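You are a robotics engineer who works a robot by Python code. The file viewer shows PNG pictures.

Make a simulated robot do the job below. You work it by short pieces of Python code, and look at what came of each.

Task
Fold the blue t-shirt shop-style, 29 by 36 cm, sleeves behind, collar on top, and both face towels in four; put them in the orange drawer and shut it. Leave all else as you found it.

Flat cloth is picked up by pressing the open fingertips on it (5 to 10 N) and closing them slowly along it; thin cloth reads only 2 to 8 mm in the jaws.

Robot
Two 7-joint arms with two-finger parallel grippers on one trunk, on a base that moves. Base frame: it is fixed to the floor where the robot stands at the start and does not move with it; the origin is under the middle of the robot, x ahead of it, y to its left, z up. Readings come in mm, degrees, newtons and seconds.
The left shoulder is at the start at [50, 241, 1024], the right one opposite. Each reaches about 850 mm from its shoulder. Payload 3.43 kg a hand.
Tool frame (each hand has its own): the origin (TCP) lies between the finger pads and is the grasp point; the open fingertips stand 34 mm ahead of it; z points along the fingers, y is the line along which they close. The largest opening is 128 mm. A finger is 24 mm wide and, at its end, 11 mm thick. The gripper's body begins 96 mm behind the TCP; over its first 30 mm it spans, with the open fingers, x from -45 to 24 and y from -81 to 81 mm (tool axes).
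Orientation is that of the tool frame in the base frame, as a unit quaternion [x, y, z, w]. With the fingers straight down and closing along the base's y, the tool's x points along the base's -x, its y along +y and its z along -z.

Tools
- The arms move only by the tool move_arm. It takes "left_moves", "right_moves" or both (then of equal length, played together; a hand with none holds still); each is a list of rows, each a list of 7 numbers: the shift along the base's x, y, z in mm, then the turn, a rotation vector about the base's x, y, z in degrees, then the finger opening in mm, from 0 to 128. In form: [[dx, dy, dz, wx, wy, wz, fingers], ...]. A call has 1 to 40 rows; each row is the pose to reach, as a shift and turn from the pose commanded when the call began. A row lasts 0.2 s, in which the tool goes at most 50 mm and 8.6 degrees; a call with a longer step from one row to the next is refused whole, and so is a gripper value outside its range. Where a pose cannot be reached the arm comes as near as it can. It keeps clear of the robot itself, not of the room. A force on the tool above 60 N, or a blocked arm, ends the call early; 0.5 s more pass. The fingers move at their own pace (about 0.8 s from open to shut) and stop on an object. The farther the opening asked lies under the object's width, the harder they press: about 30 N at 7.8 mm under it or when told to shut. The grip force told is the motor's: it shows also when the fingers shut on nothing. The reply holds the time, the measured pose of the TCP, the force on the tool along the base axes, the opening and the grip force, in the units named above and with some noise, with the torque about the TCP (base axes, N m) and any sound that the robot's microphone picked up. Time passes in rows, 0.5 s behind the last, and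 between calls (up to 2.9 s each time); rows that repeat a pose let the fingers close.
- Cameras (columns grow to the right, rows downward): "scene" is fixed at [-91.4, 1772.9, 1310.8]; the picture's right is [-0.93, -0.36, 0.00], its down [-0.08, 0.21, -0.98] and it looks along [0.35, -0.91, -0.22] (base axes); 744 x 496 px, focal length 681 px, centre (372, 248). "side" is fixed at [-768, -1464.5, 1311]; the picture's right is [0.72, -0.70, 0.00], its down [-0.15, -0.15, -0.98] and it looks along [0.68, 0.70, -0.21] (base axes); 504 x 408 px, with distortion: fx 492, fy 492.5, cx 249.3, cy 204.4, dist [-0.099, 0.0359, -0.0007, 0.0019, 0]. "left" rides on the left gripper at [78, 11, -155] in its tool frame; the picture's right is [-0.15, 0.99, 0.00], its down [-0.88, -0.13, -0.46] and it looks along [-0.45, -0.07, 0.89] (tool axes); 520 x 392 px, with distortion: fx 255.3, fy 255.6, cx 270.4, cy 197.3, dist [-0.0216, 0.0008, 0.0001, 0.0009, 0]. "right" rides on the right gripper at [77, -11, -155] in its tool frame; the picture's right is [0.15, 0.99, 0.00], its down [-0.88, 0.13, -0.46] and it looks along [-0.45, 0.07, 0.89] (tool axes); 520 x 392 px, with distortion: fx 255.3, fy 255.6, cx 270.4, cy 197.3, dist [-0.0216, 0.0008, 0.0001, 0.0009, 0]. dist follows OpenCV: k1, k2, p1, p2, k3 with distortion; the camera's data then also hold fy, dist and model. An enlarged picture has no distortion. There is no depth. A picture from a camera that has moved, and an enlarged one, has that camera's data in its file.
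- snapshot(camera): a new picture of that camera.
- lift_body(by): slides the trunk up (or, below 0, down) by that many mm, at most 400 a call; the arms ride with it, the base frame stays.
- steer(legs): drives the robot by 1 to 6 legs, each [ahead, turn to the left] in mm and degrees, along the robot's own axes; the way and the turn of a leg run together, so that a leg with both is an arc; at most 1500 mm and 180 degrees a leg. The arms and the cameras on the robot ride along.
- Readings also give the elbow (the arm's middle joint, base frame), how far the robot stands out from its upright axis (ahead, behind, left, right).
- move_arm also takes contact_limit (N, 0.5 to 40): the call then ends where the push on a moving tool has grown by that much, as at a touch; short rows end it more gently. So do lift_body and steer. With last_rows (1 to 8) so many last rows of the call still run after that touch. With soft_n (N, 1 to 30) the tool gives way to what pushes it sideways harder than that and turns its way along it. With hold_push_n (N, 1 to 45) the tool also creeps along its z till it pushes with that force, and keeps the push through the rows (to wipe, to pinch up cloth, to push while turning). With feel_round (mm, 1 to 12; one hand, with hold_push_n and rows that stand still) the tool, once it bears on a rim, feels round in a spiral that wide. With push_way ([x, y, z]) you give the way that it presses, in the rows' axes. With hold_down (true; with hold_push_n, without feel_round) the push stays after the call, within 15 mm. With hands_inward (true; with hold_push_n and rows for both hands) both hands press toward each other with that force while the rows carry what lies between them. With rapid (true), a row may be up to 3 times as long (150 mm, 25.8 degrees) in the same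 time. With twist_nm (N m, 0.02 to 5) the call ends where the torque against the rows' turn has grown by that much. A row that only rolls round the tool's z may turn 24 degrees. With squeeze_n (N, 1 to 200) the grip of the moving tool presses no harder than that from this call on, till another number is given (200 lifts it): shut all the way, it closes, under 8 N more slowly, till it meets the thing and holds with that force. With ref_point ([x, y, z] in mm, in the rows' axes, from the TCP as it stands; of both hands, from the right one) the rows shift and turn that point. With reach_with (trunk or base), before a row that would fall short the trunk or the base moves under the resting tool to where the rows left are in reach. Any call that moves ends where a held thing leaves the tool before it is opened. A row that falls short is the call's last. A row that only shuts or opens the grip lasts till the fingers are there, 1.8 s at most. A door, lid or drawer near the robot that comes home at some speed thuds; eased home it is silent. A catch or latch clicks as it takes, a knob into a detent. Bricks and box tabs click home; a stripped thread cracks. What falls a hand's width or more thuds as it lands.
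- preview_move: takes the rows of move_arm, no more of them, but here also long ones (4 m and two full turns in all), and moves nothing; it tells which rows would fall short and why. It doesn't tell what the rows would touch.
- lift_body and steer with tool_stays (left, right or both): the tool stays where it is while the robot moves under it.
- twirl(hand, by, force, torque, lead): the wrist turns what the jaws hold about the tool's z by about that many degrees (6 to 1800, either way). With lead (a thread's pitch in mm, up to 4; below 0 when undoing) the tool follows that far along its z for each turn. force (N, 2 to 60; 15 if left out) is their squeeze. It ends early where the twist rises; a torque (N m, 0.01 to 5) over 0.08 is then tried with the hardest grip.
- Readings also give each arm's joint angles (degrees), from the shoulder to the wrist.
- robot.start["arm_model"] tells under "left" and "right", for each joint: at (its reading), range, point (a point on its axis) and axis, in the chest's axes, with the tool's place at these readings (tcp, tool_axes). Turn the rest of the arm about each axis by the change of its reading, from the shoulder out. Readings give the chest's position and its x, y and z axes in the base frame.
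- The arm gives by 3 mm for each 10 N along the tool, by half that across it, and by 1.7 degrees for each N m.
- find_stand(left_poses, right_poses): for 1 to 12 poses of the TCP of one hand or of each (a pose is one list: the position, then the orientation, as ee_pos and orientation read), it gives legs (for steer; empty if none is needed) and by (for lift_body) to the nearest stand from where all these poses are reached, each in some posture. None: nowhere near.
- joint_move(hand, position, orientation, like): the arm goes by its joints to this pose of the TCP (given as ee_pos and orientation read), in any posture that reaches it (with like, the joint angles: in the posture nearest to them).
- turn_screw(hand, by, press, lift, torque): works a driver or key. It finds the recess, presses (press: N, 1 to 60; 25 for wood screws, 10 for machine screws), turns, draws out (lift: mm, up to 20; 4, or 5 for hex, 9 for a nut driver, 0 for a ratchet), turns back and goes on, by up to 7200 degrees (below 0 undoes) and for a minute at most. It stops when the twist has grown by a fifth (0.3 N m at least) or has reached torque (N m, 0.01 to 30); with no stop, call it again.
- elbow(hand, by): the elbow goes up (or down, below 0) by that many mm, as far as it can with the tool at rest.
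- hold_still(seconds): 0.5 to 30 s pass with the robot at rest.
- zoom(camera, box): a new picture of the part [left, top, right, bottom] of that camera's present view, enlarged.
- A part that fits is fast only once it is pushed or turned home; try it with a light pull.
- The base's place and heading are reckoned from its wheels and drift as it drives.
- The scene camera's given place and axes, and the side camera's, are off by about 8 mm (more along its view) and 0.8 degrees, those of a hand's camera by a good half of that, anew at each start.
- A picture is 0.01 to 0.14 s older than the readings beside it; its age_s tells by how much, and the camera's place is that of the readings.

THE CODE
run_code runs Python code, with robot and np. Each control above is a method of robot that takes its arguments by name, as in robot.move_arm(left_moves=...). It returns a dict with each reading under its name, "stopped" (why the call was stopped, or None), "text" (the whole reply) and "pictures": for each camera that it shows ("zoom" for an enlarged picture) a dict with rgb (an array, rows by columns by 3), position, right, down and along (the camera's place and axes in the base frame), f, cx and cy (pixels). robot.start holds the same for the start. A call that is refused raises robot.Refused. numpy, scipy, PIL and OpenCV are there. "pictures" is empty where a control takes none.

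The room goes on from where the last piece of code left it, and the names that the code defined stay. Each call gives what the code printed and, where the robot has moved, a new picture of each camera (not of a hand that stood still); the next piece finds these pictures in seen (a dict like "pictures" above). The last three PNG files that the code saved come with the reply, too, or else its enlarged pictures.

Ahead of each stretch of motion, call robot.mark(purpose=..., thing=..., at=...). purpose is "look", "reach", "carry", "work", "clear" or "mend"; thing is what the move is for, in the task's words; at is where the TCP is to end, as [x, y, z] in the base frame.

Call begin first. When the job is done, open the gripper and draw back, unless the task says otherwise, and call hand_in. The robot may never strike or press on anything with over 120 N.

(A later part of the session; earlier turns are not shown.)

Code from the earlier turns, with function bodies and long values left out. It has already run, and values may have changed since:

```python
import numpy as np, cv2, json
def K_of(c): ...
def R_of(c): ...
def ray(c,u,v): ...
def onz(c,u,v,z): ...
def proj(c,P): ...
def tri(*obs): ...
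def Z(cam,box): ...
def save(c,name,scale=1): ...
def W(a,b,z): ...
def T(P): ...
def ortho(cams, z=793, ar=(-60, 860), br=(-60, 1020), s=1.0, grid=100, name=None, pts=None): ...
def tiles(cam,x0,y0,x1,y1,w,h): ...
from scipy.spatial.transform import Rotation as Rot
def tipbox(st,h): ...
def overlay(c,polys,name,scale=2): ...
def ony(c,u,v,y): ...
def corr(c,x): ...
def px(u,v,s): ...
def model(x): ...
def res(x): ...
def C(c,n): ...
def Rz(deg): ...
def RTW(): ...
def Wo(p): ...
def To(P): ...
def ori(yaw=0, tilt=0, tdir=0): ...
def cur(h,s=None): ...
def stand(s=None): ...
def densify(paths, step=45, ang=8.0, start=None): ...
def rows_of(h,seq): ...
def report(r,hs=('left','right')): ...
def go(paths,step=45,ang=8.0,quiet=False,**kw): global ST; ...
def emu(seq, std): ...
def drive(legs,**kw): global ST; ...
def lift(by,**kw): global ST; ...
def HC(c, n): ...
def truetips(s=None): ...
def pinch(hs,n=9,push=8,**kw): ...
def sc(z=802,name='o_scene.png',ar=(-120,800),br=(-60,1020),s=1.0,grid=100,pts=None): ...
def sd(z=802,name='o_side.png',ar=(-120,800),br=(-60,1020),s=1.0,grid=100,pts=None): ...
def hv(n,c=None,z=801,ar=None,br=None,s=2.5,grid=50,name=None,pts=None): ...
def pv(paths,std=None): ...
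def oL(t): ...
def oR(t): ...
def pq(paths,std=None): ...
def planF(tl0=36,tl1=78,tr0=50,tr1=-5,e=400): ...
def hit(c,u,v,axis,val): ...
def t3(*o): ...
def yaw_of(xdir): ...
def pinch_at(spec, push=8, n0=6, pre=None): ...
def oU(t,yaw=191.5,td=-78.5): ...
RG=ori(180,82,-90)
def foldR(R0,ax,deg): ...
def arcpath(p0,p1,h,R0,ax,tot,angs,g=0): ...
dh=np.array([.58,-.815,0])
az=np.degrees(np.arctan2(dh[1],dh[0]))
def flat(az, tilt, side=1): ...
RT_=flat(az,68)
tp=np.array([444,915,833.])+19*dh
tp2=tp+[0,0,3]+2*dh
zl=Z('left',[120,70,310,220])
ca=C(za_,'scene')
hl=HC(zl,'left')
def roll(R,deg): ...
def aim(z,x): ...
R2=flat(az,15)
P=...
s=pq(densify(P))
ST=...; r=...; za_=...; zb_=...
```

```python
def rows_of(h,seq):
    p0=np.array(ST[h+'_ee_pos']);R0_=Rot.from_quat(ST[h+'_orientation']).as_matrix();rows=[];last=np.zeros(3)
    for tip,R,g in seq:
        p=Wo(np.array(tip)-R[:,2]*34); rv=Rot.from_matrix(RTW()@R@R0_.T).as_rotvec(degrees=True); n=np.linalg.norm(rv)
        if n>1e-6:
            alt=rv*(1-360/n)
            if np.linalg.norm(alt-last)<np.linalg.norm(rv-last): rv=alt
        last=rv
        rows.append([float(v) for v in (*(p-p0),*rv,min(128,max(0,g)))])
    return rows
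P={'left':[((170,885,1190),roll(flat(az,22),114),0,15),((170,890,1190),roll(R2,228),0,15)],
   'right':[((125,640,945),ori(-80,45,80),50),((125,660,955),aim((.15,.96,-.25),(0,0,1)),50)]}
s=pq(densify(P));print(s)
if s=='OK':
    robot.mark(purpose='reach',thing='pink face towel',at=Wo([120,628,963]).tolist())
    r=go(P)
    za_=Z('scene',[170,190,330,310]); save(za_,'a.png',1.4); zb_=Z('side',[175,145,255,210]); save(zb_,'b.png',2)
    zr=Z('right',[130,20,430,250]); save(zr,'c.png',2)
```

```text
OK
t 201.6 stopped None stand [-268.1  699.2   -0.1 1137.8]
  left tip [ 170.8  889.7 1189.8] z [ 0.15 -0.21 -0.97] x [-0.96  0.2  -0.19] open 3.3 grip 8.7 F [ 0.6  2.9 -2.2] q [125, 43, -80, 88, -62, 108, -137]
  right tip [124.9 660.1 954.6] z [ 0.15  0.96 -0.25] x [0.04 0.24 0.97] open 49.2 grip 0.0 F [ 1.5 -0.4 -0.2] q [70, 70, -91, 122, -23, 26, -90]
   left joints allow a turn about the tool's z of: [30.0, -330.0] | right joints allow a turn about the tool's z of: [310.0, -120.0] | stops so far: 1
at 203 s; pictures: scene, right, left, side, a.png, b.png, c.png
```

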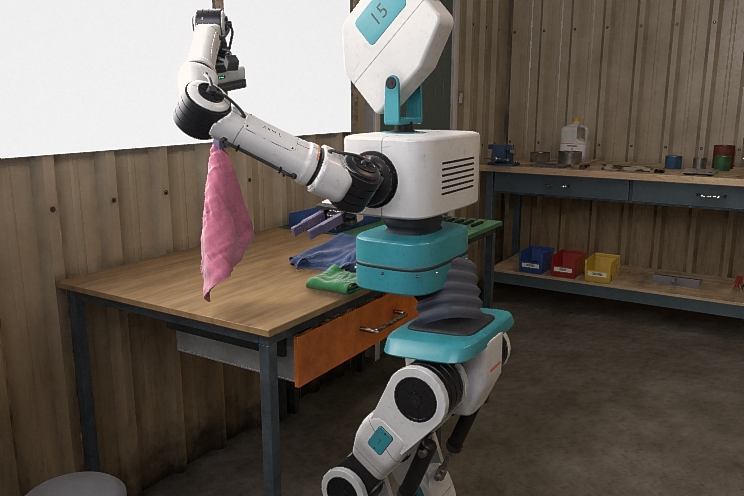

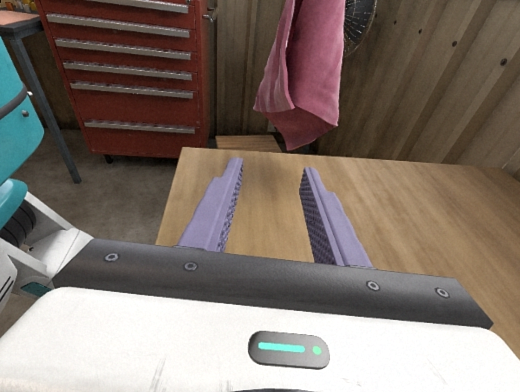

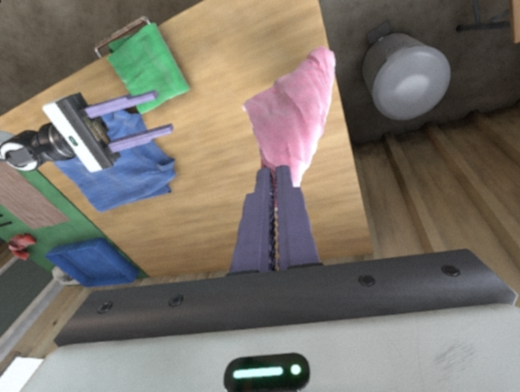

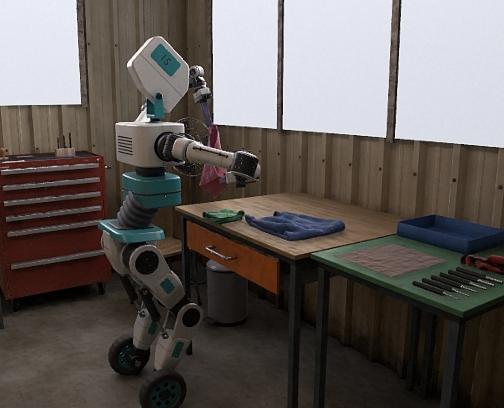

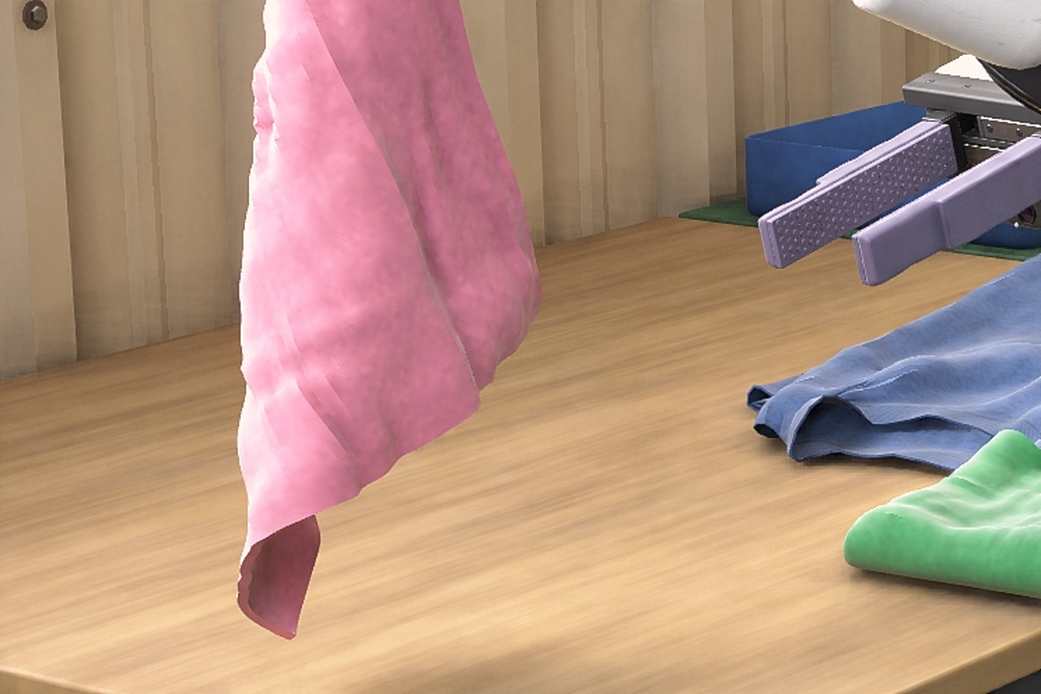

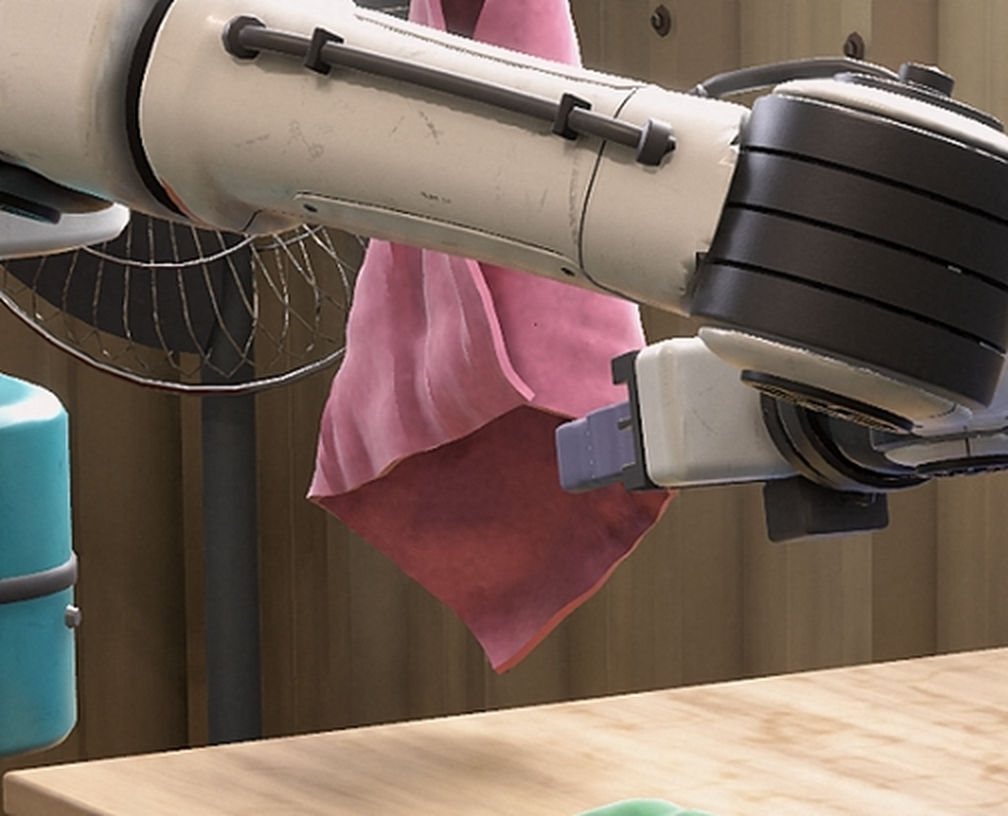

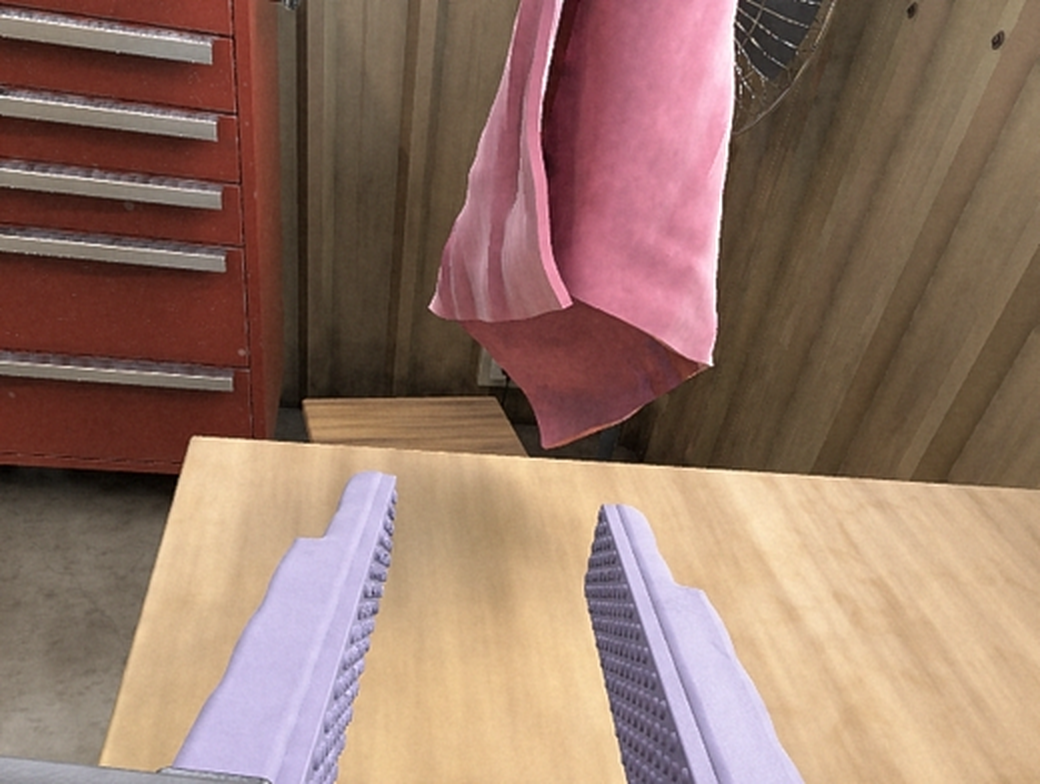

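```python
print('old',t3((HC(zr,'right'),*px(567,304,2)),(C(zb_,'side'),*px(530,398,2))))
zb_=Z('side',[175,145,255,210]); save(zb_,'b.png',2)
zr=Z('right',[130,20,430,250]); save(zr,'c.png',2)
zl=Z('left',[190,30,370,190]); save(zl,'a.png',2)
```

```text
old (array([174.8, 825.5, 948.7]), [2.3, 2.3])
at 206 s; pictures: b.png, c.png, a.png
```

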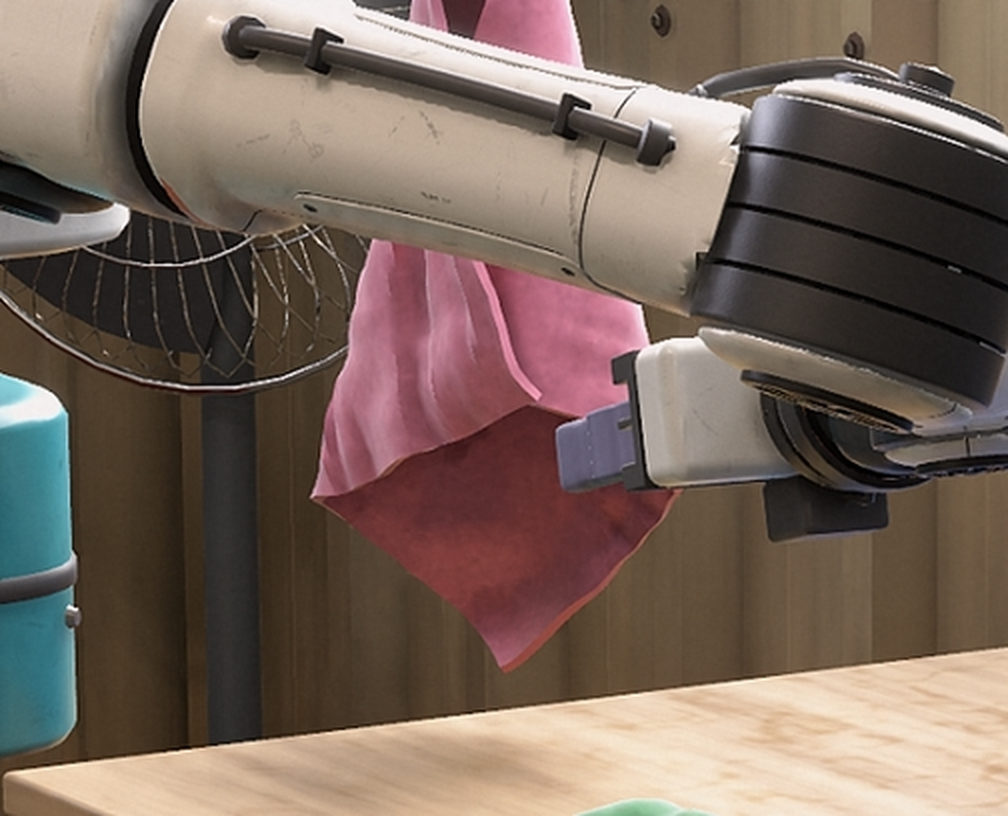

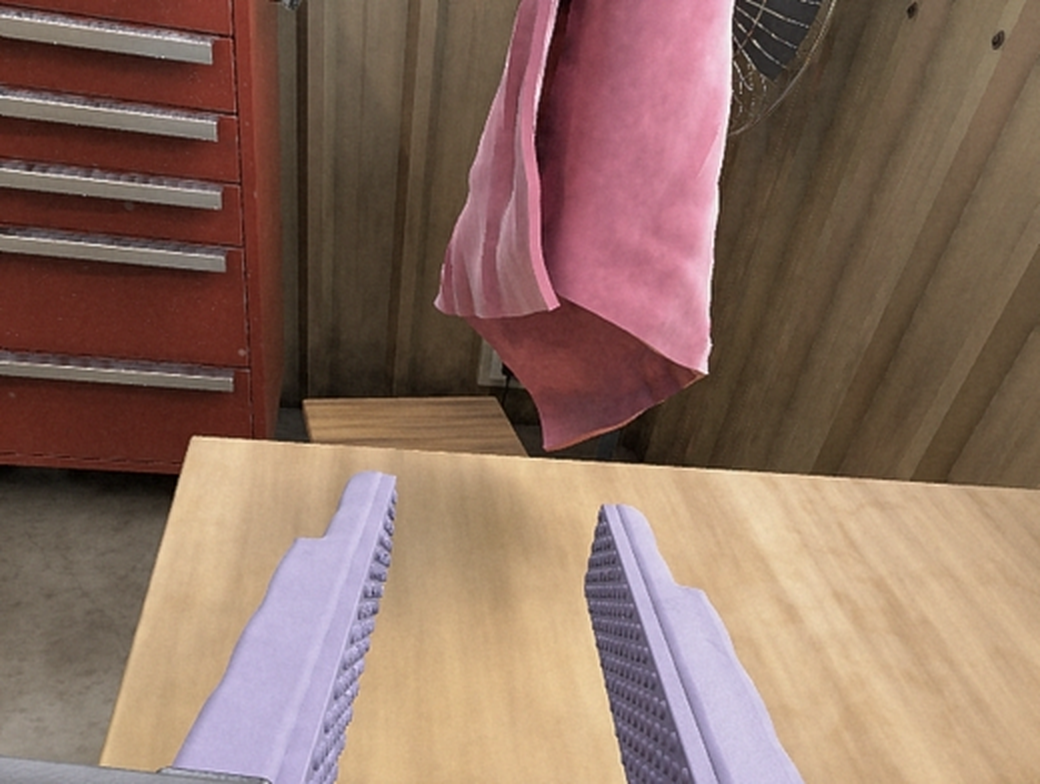

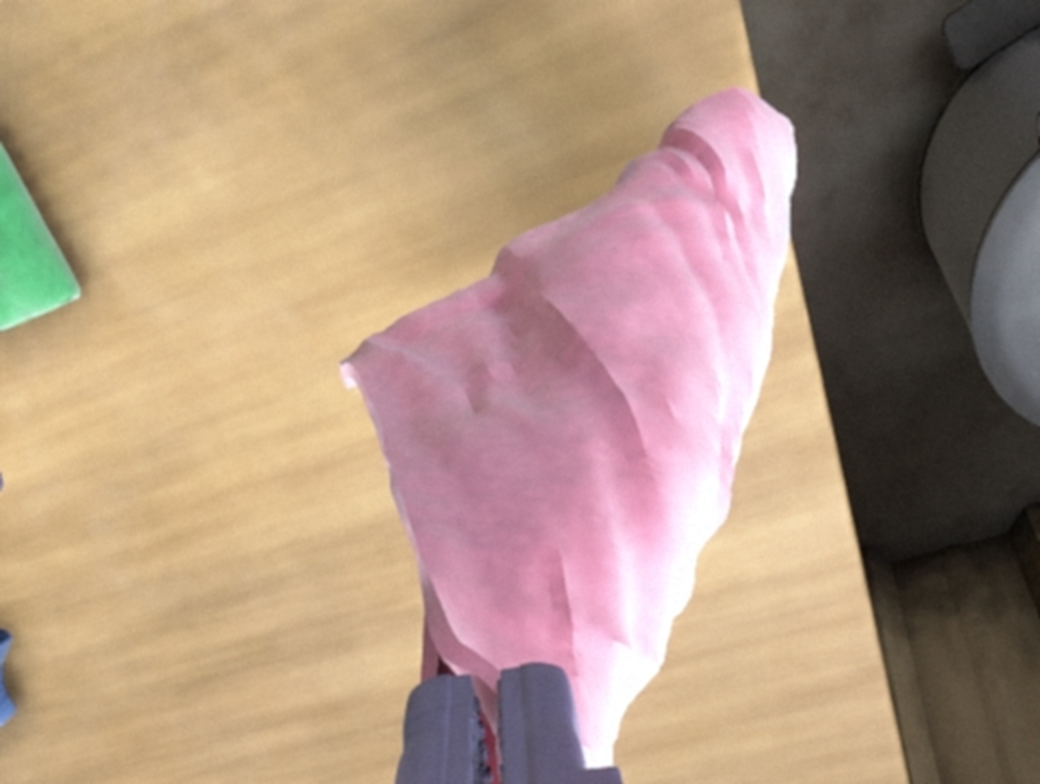

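```python
hr=HC(zr,'right');hl=HC(zl,'left');cb=C(zb_,'side')
print('A2',t3((hr,*px(555,306,2)),(hl,*px(346,384,2))),t3((hr,*px(555,306,2)),(hl,*px(346,384,2)),(cb,*px(538,398,2))))
print('low edge',t3((hr,*px(508,317,2)),(hl,*px(500,255,2))), 'side fold',t3((hr,*px(435,305,2)),(cb,*px(310,497,2))))
print('A1 side',t3((hr,*px(708,373,2)),(cb,*px(680,492,2))), 'A1 edge', t3((hr,*px(562,298,2)),(cb,*px(530,404,2))))
print('bottom',t3((hr,*px(547,450,2)),(cb,*px(507,670,2))))
```

```text
A2 (array([166.3, 802. , 955.3]), [0.9, 0.9]) (array([165.6, 802.6, 954.8]), [0.0, 1.9, 2.0])
low edge (array([156.5, 858.7, 924.4]), [3.5, 3.5]) side fold (array([134.6, 935.5, 897.7]), [2.6, 2.6])
A1 side (array([270.1, 875. , 897.6]), [0.7, 0.7]) A1 edge (array([174.6, 828.6, 947.7]), [0.1, 0.1])
bottom (array([206.7, 909.9, 825.5]), [1.5, 1.5])
at 206 s; pictures: none, as the robot has not moved
```

```python
RA2=aim((0,.97,-.22),(0,0,1)); tp=np.array([163,802,955.])+22*RA2[:,2]+7*RA2[:,0]
robot.mark(purpose='reach',thing='pink face towel',at=Wo(tp-34*RA2[:,2]).tolist())
P={'right':[(tp-60*RA2[:,2],RA2,42,3),(tp,RA2,42,4)]}
s=pq(densify(P));print(s,tp)
if s=='OK':
    r=go(P)
    zr=Z('right',[170,60,390,230]); zl=Z('left',[150,30,370,190]); za_=Z('scene',[190,190,310,290])
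```

```text
OK [163.   825.   956.96]
t 208.0 stopped None stand [-268.1  699.2   -0.1 1138.6]
  right tip [164.1 824.8 957.2] z [ 0.    0.98 -0.22] x [0.   0.22 0.98] open 42.0 grip 0.1 F [-0.6 -1.3  1.5] q [76, 36, -95, 103, -23, 21, -85]
   right joints allow a turn about the tool's z of: [330.0, -120.0] | stops so far: 1
at 208 s; pictures: scene, right, side, 323_zoom.png, 324_zoom.png, 325_zoom.png
```

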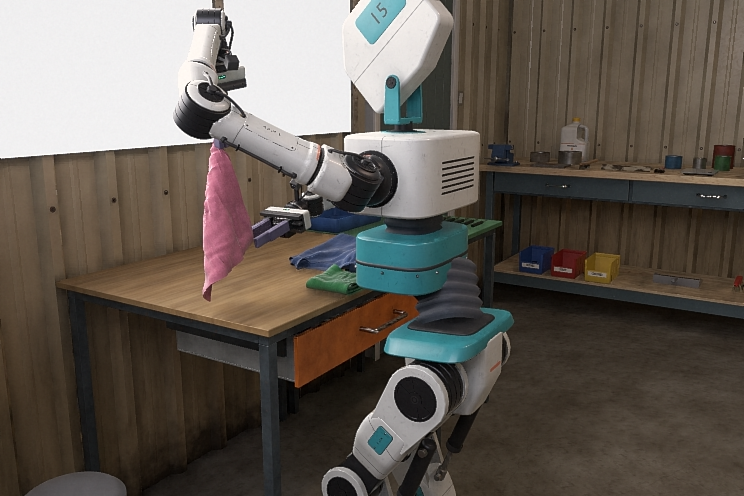

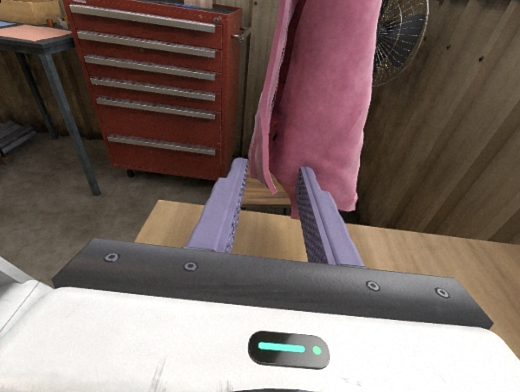

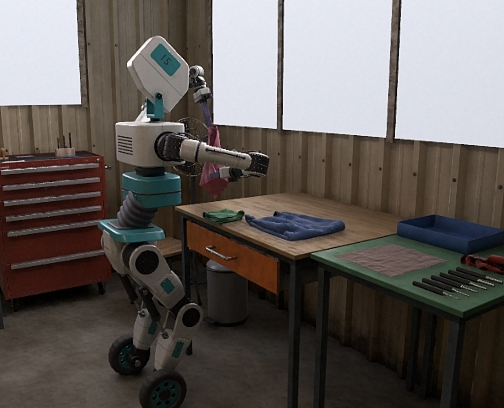

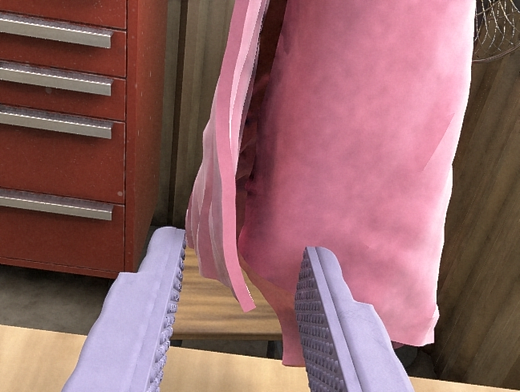

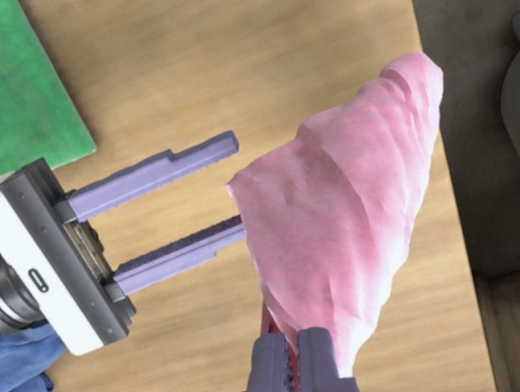

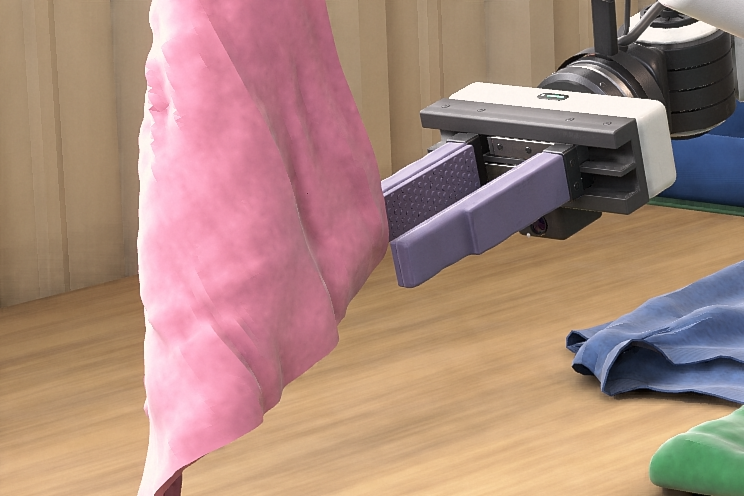

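```python
tp=tp+4*RA2[:,2]
r=go({'right':[(tp,RA2,10,3),(tp,RA2,0,1),(tp,RA2,0,2)]})
def E2(phi): return np.array([np.sin(np.radians(phi)),0,-np.cos(np.radians(phi))])
E1=np.array([0,1.,0])
def TL(phi,k=42): c,s=np.cos(np.radians(k)),np.sin(np.radians(k)); return aim(-E1*c+E2(phi)*s,-E1*s-E2(phi)*c)
def TR(phi,k=15): c,s=np.cos(np.radians(k)),np.sin(np.radians(k)); return aim(E2(phi)*c+E1*s,E1)
P={'left':[((130,915,1150),ori(35,28,-75),0,6),((60,940,1085),TL(12),0,6)],'right':[((130,770,1010),TR(6,50),0,6),((60,712,1075),TR(12),0,6)]}
s=pq(densify(P));print(s)
if s=='OK' and r['right_width']>1.5:
    robot.mark(purpose='work',thing='pink face towel',at=Wo([55,965,1108]).tolist())
    r=go(P)
    za_=Z('scene',[190,150,390,330]); save(za_,'a.png',1.3); zb_=Z('side',[150,110,290,230]); save(zb_,'b.png',2)
```

```text
t 216.1 stopped None stand [-268.1  699.2   -0.1 1138.6]
  right tip [162.5 829.1 956.1] z [-0.    0.97 -0.23] x [-0.    0.23  0.97] open 3.3 grip 10.8 F [ 0.3 -2.1  1. ] q [77, 35, -96, 102, -23, 21, -85]
   right joints allow a turn about the tool's z of: [330.0, -120.0] | stops so far: 1
OK
t 219.5 stopped None stand [-268.1  699.2   -0.1 1138.4]
  left tip [  60.   939.7 1085.1] z [ 0.14 -0.74 -0.66] x [-0.16 -0.67  0.73] open 3.3 grip 8.4 F [-2.   2.9 -4.8] q [113, 96, -86, 121, -41, 80, -62]
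  right tip [  59.9  711.3 1075.5] z [ 0.2   0.26 -0.94] x [-0.05  0.97  0.26] open 3.3 grip 10.9 F [-1.1 -0.5 -0.6] q [161, 18, -120, 119, -34, 51, -20]
   left joints allow a turn about the tool's z of: [110.0, -230.0] | right joints allow a turn about the tool's z of: [200.0, -180.0] | stops so far: 1
at 220 s; pictures: scene, right, left, side, a.png, b.png
```

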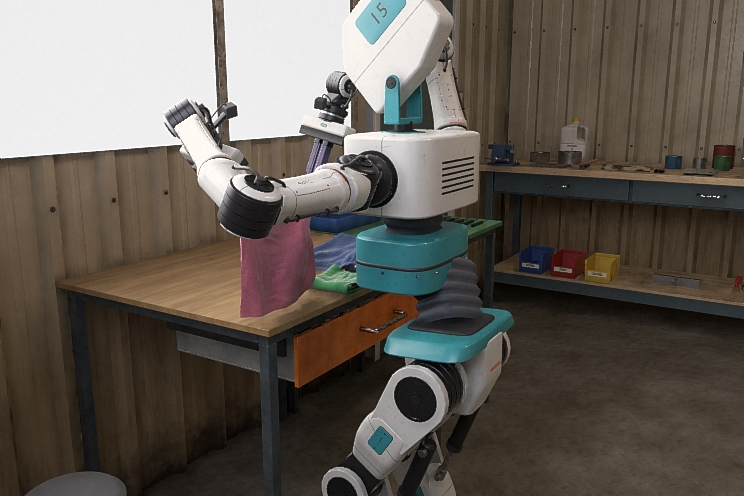

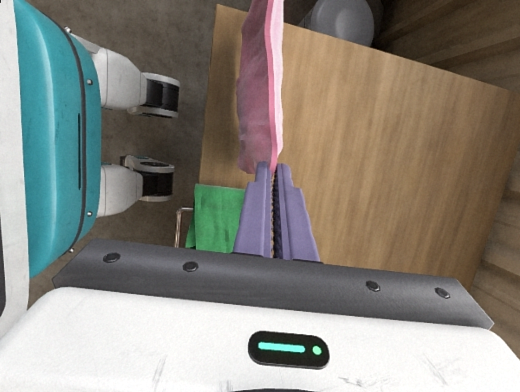

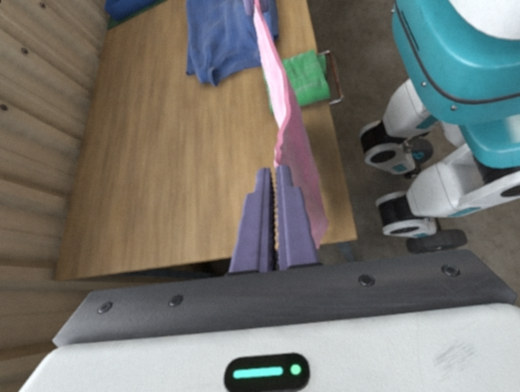

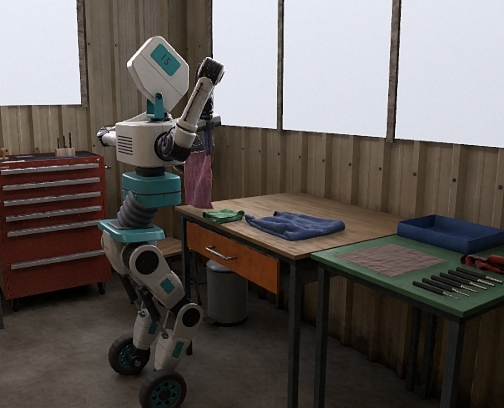

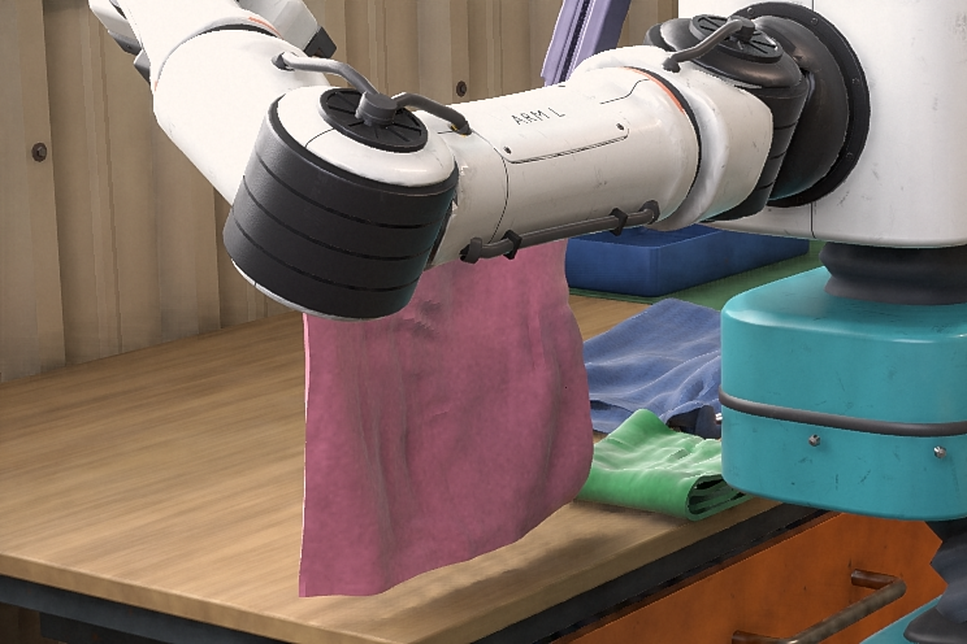

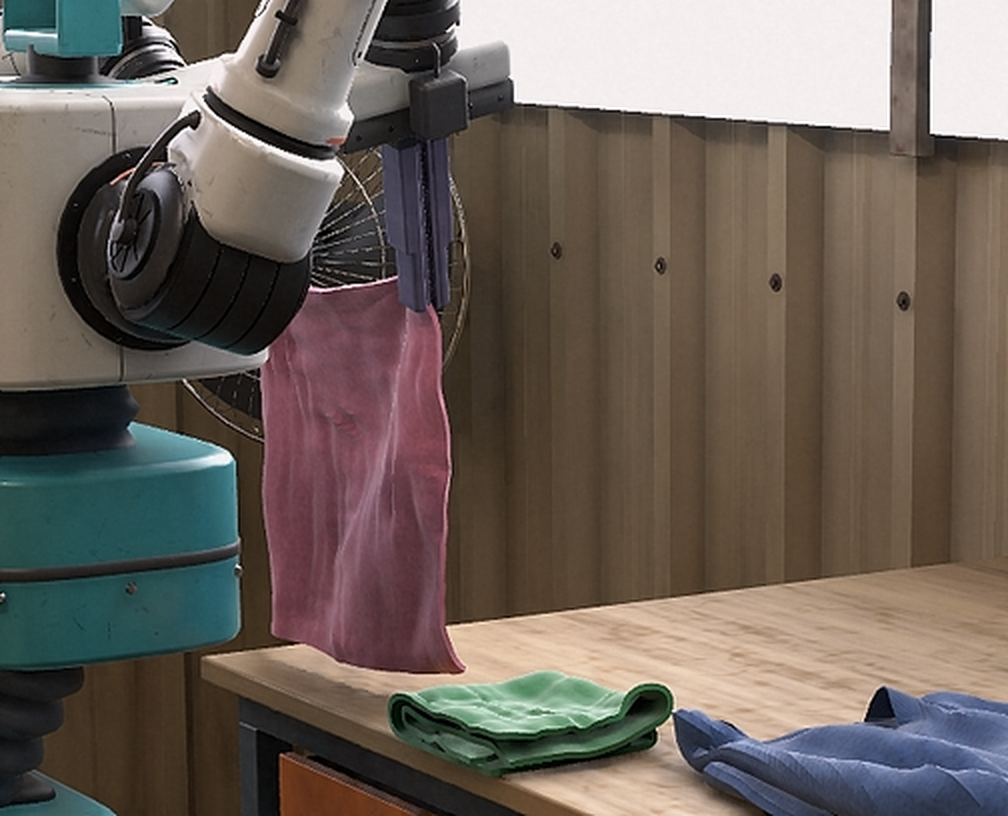

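```python
BL=t3((C(za_,'scene'),*px(300,597,1.3)),(C(zb_,'side'),*px(272,636,2)));print(BL)
db=float(np.clip(970-BL[0][1],-10,30)); bl=940+db; br_=bl-234; print(db)
P={'left':[((10,940+db*.7,1083),TL(10),0,2),((-25,bl,1066),TL(8),0,2),((-15,bl,1040),TL(8),0,2),((95,bl,1000),TL(8),0,4),((200,bl,952),TL(8),0,4)],
   'right':[((10,708+db*.7,1073),TR(10),0,2),((-25,br_,1056),TR(8),0,2),((-15,br_,1030),TR(8),0,2),((95,br_,990),TR(8),0,4),((200,br_,942),TR(8),0,4)]}
s=pq(densify(P));print(s)
if s=='OK':
    robot.mark(purpose='work',thing='pink face towel',at=Wo([197,bl+25,975]).tolist())
    r=go(P)
    za_=Z('scene',[170,200,370,350]); save(za_,'a.png',1.3)
    hv('left',z=800,ar=(-60,340),br=(620,1040),s=2);hv('right',z=800,ar=(-60,340),br=(620,1040),s=2)
```

```text
(array([ 69.4, 964.6, 813.5]), [9.0, 9.0])
5.399999999999977
OK
t 225.7 stopped None stand [-268.1  699.2   -0.1 1139.5]
  left tip [199.5 945.2 952. ] z [ 0.09 -0.74 -0.66] x [-0.1  -0.67  0.74] open 3.3 grip 8.8 F [-1.1  2.  -1.9] q [102, 74, -106, 95, -41, 66, -85]
  right tip [199.5 712.  940.9] z [ 0.13  0.26 -0.96] x [-0.03  0.97  0.26] open 3.3 grip 10.7 F [-0.6  0.5  0. ] q [125, 16, -122, 99, -58, 50, -24]
   left joints allow a turn about the tool's z of: [90.0, -270.0] | right joints allow a turn about the tool's z of: [220.0, -150.0] | stops so far: 1
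at 227 s; pictures: scene, right, left, side, a.png, left.png, right.png
```

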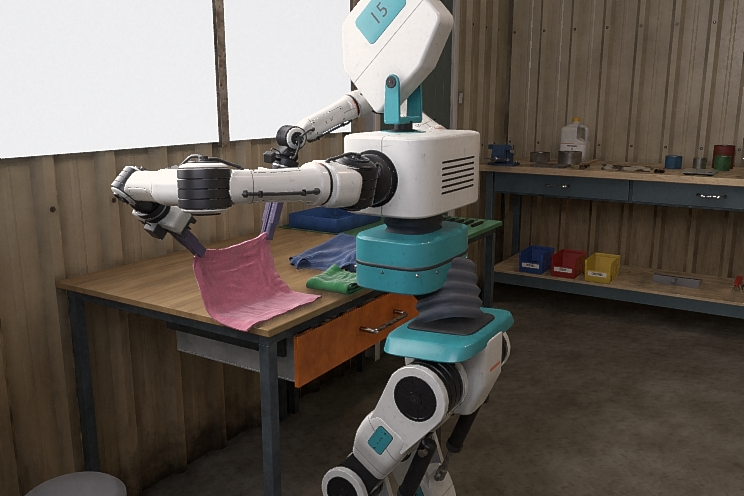

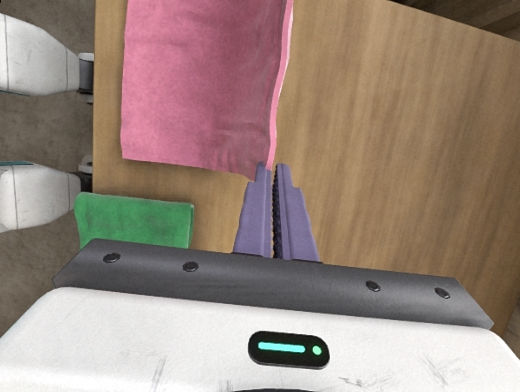

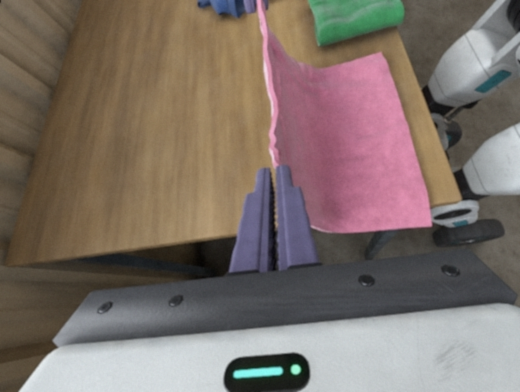

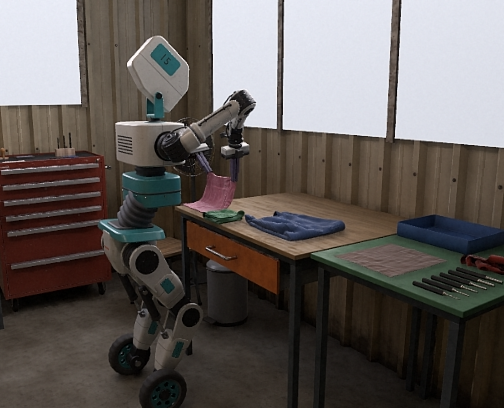

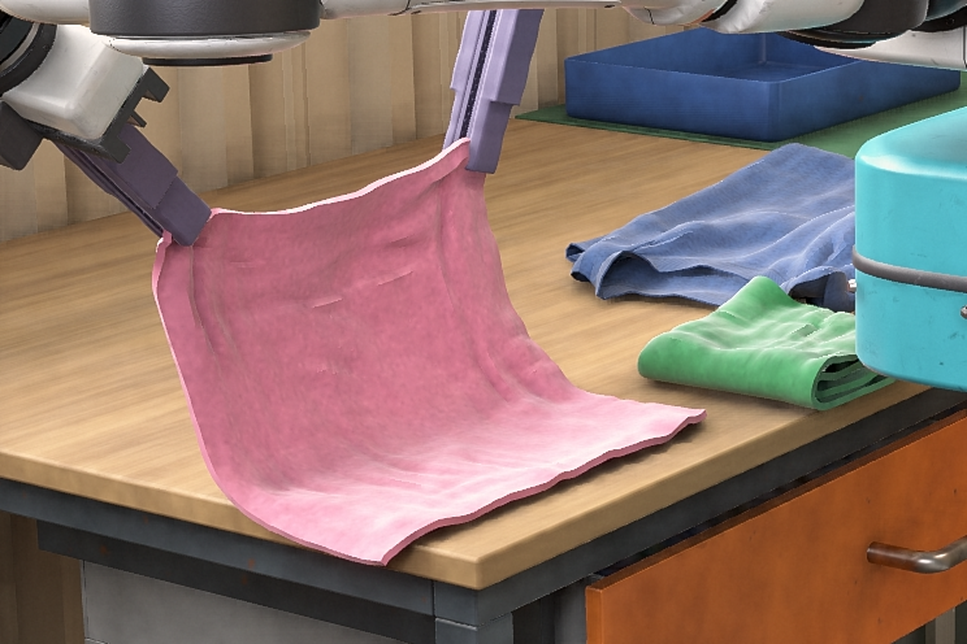

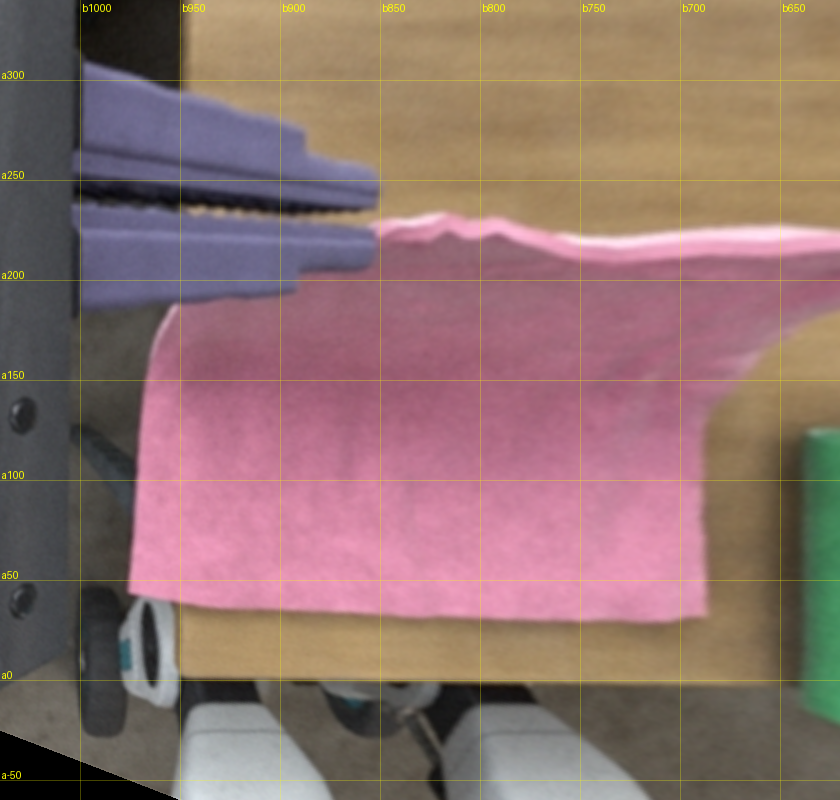

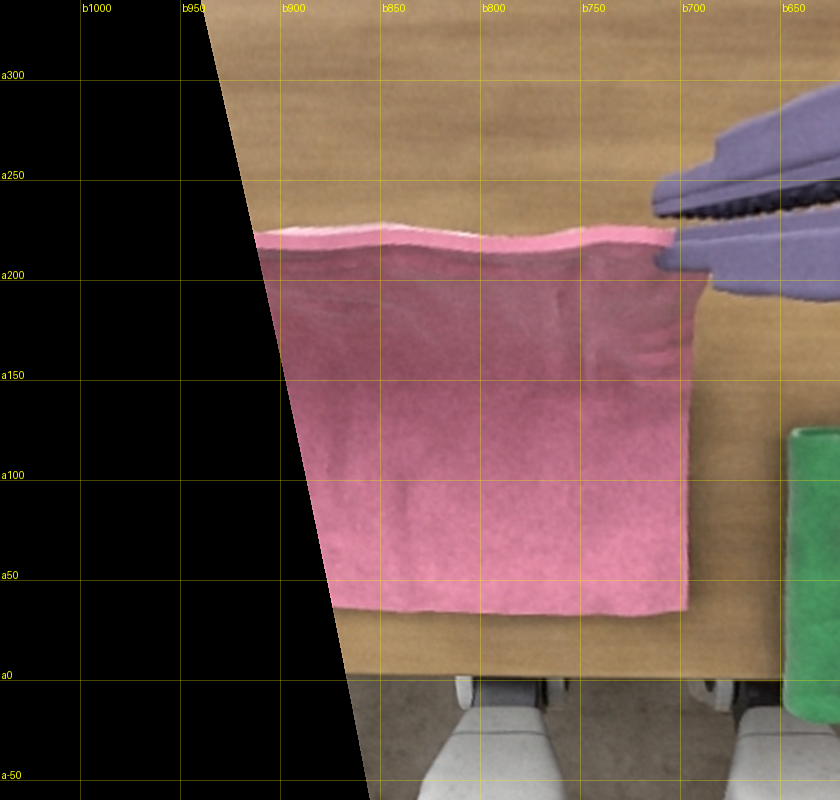

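```python
P={'left':[((172,946,925),TL(14),0,3),((118,947,895),TL(24),0,3),((76,948,852),TL(34),0,3),((60,949,819),TL(40),0,3)],
   'right':[((170,711,915),TR(10),0,3),((118,710,888),TR(15),0,3),((80,709,850),TR(20),0,3),((65,709,822),TR(22),0,3)]}
s=pq(densify(P));print(s)
if s=='OK':
    robot.mark(purpose='work',thing='pink face towel',at=Wo([45,974,837]).tolist())
    r=go(P)
    za_=Z('scene',[170,240,340,350]); save(za_,'a.png',1.3)
    hv('left',z=805,ar=(-40,260),br=(660,1020),s=2.4);hv('right',z=805,ar=(-40,260),br=(620,980),s=2.4)
```

```text
OK
t 229.5 stopped None stand [-268.1  699.2   -0.1 1138.2]
  left tip [ 60.1 949.5 818.5] z [ 0.43 -0.74 -0.52] x [-0.48 -0.67  0.57] open 3.3 grip 8.6 F [-2.2  3.1 -0.7] q [94, 107, -134, 125, -36, 30, -147]
  right tip [ 65.3 709.  822.5] z [ 0.36  0.26 -0.9 ] x [-0.1   0.97  0.24] open 3.3 grip 10.8 F [ 0.7 -0.2 -0.8] q [122, 2, -131, 135, -129, 46, 56]
   left joints allow a turn about the tool's z of: [40.0, -360.0] | right joints allow a turn about the tool's z of: [190.0, -60.0] | stops so far: 1
at 230 s; pictures: scene, right, left, side, a.png, left.png, right.png
```

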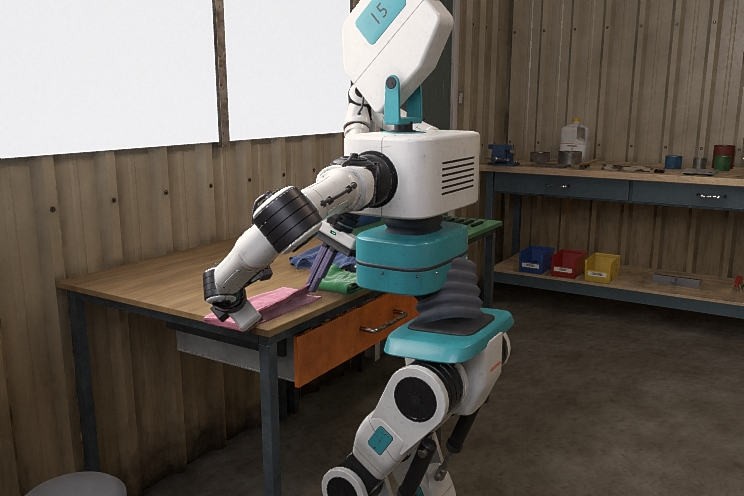

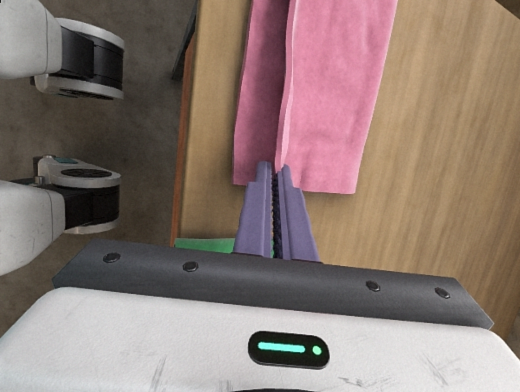

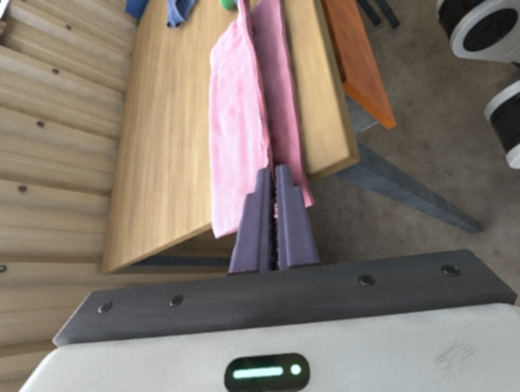

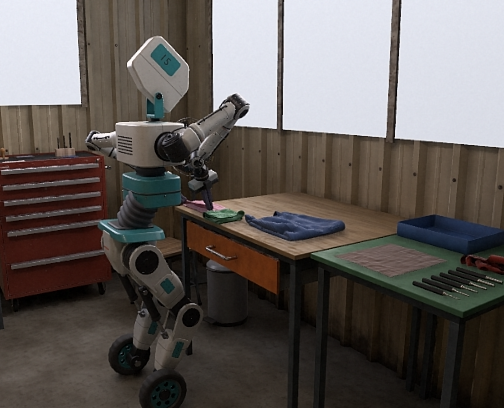

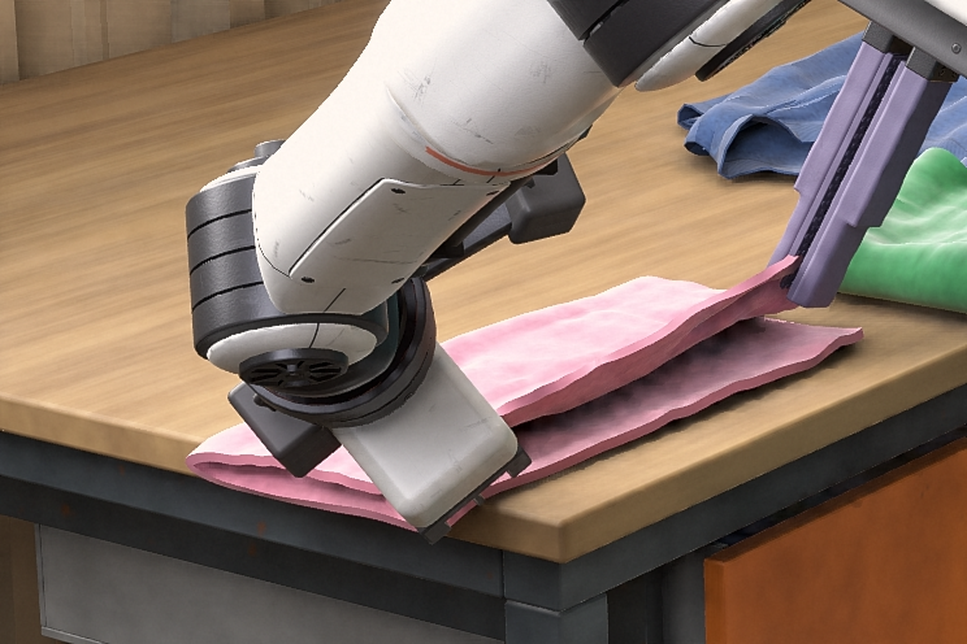

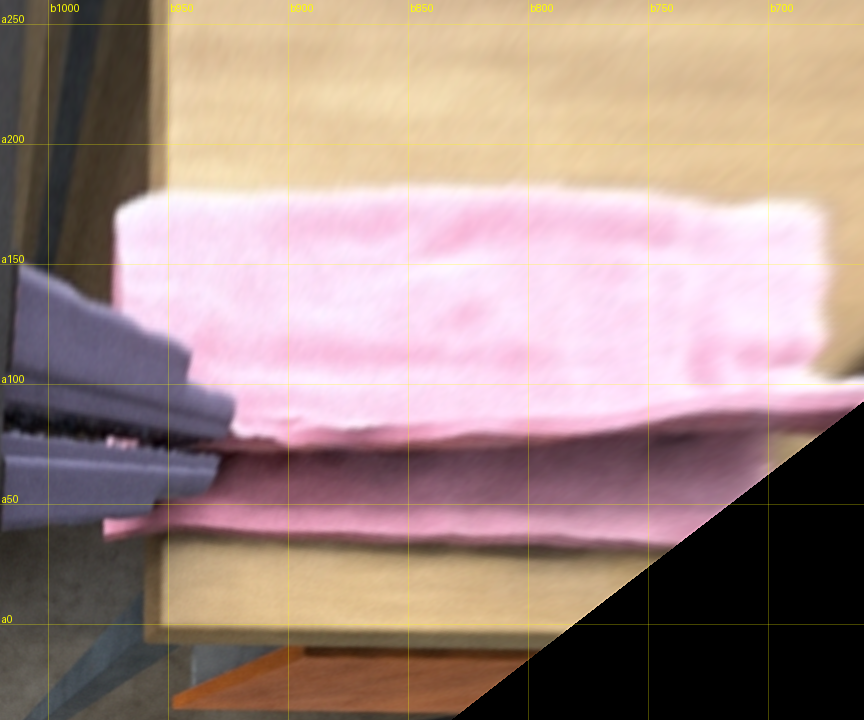

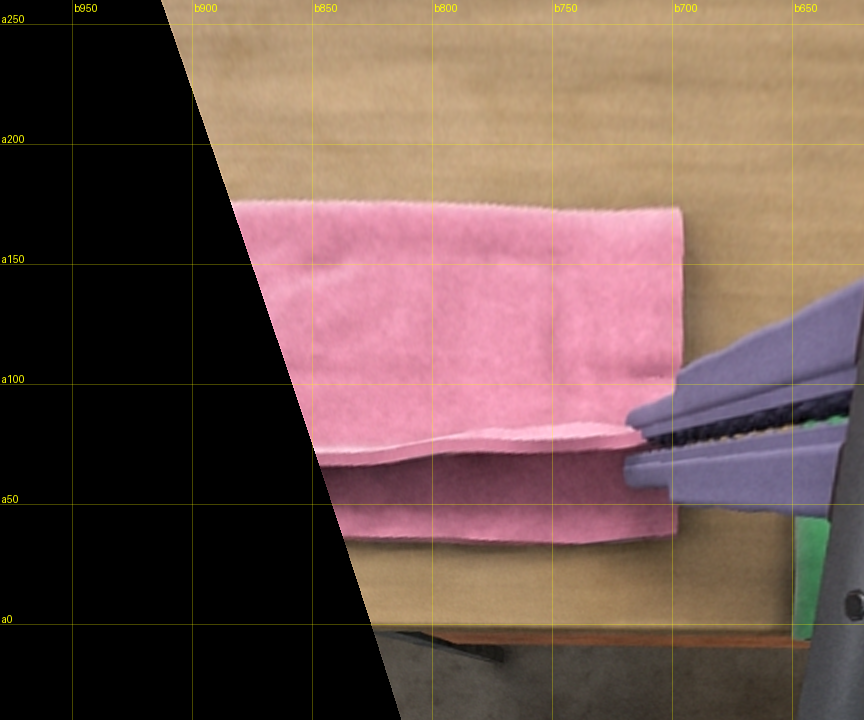

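```python
robot.mark(purpose='clear',thing='pink face towel',at=Wo([105,1040,805]).tolist())
away=((130,420,950),ori(-80,20,90),70)
P={'left':[((56,950,819),TL(40),24,3),((38,975,830),TL(40),28,3),((50,1020,850),aim((.25,-.85,-.45),(-.1,-.4,.9)),40,3),((95,1030,825),aim((.1,-.95,-.28),(.7,0,.7)),50,4),((106,1005,800),RG,52,5)],
   'right':[((62,709,824),TR(21),24,3),((34,706,825),TR(14),26,3),((45,680,880),TR(10),40,3),((100,540,930),ori(-85,18,80),60,4),away+(5,)]}
s=pq(densify(P));print(s)
if s=='OK':
    r=go(P)
    za_=Z('scene',[170,240,340,350]); save(za_,'a.png',1.3)
    zb_=Z('left',[100,40,420,300]); save(zb_,'b.png',1.6)
    sd(z=805,ar=(-40,260),br=(480,1020),s=1.8,grid=50)
```

```text
OK
t 234.9 stopped None stand [-268.1  699.2   -0.1 1137.6]
  left tip [ 106.3 1004.6  800.4] z [ 0.   -0.99 -0.14] x [ 1.  0. -0.] open 52.8 grip 0.1 F [-3.4  0.7 -1.6] q [67, 64, -124, 59, 10, 92, -53]
  right tip [129.7 419.8 950.6] z [ 0.    0.35 -0.94] x [-0.17  0.92  0.34] open 70.2 grip 0.1 F [-0.3  0.7  0.2] q [127, 73, -121, 111, -62, 79, -66]
   left joints allow a turn about the tool's z of: [130.0, -230.0] | right joints allow a turn about the tool's z of: [240.0, -100.0] | stops so far: 1
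at 235 s; pictures: scene, right, left, side, a.png, b.png, o_side.png
```

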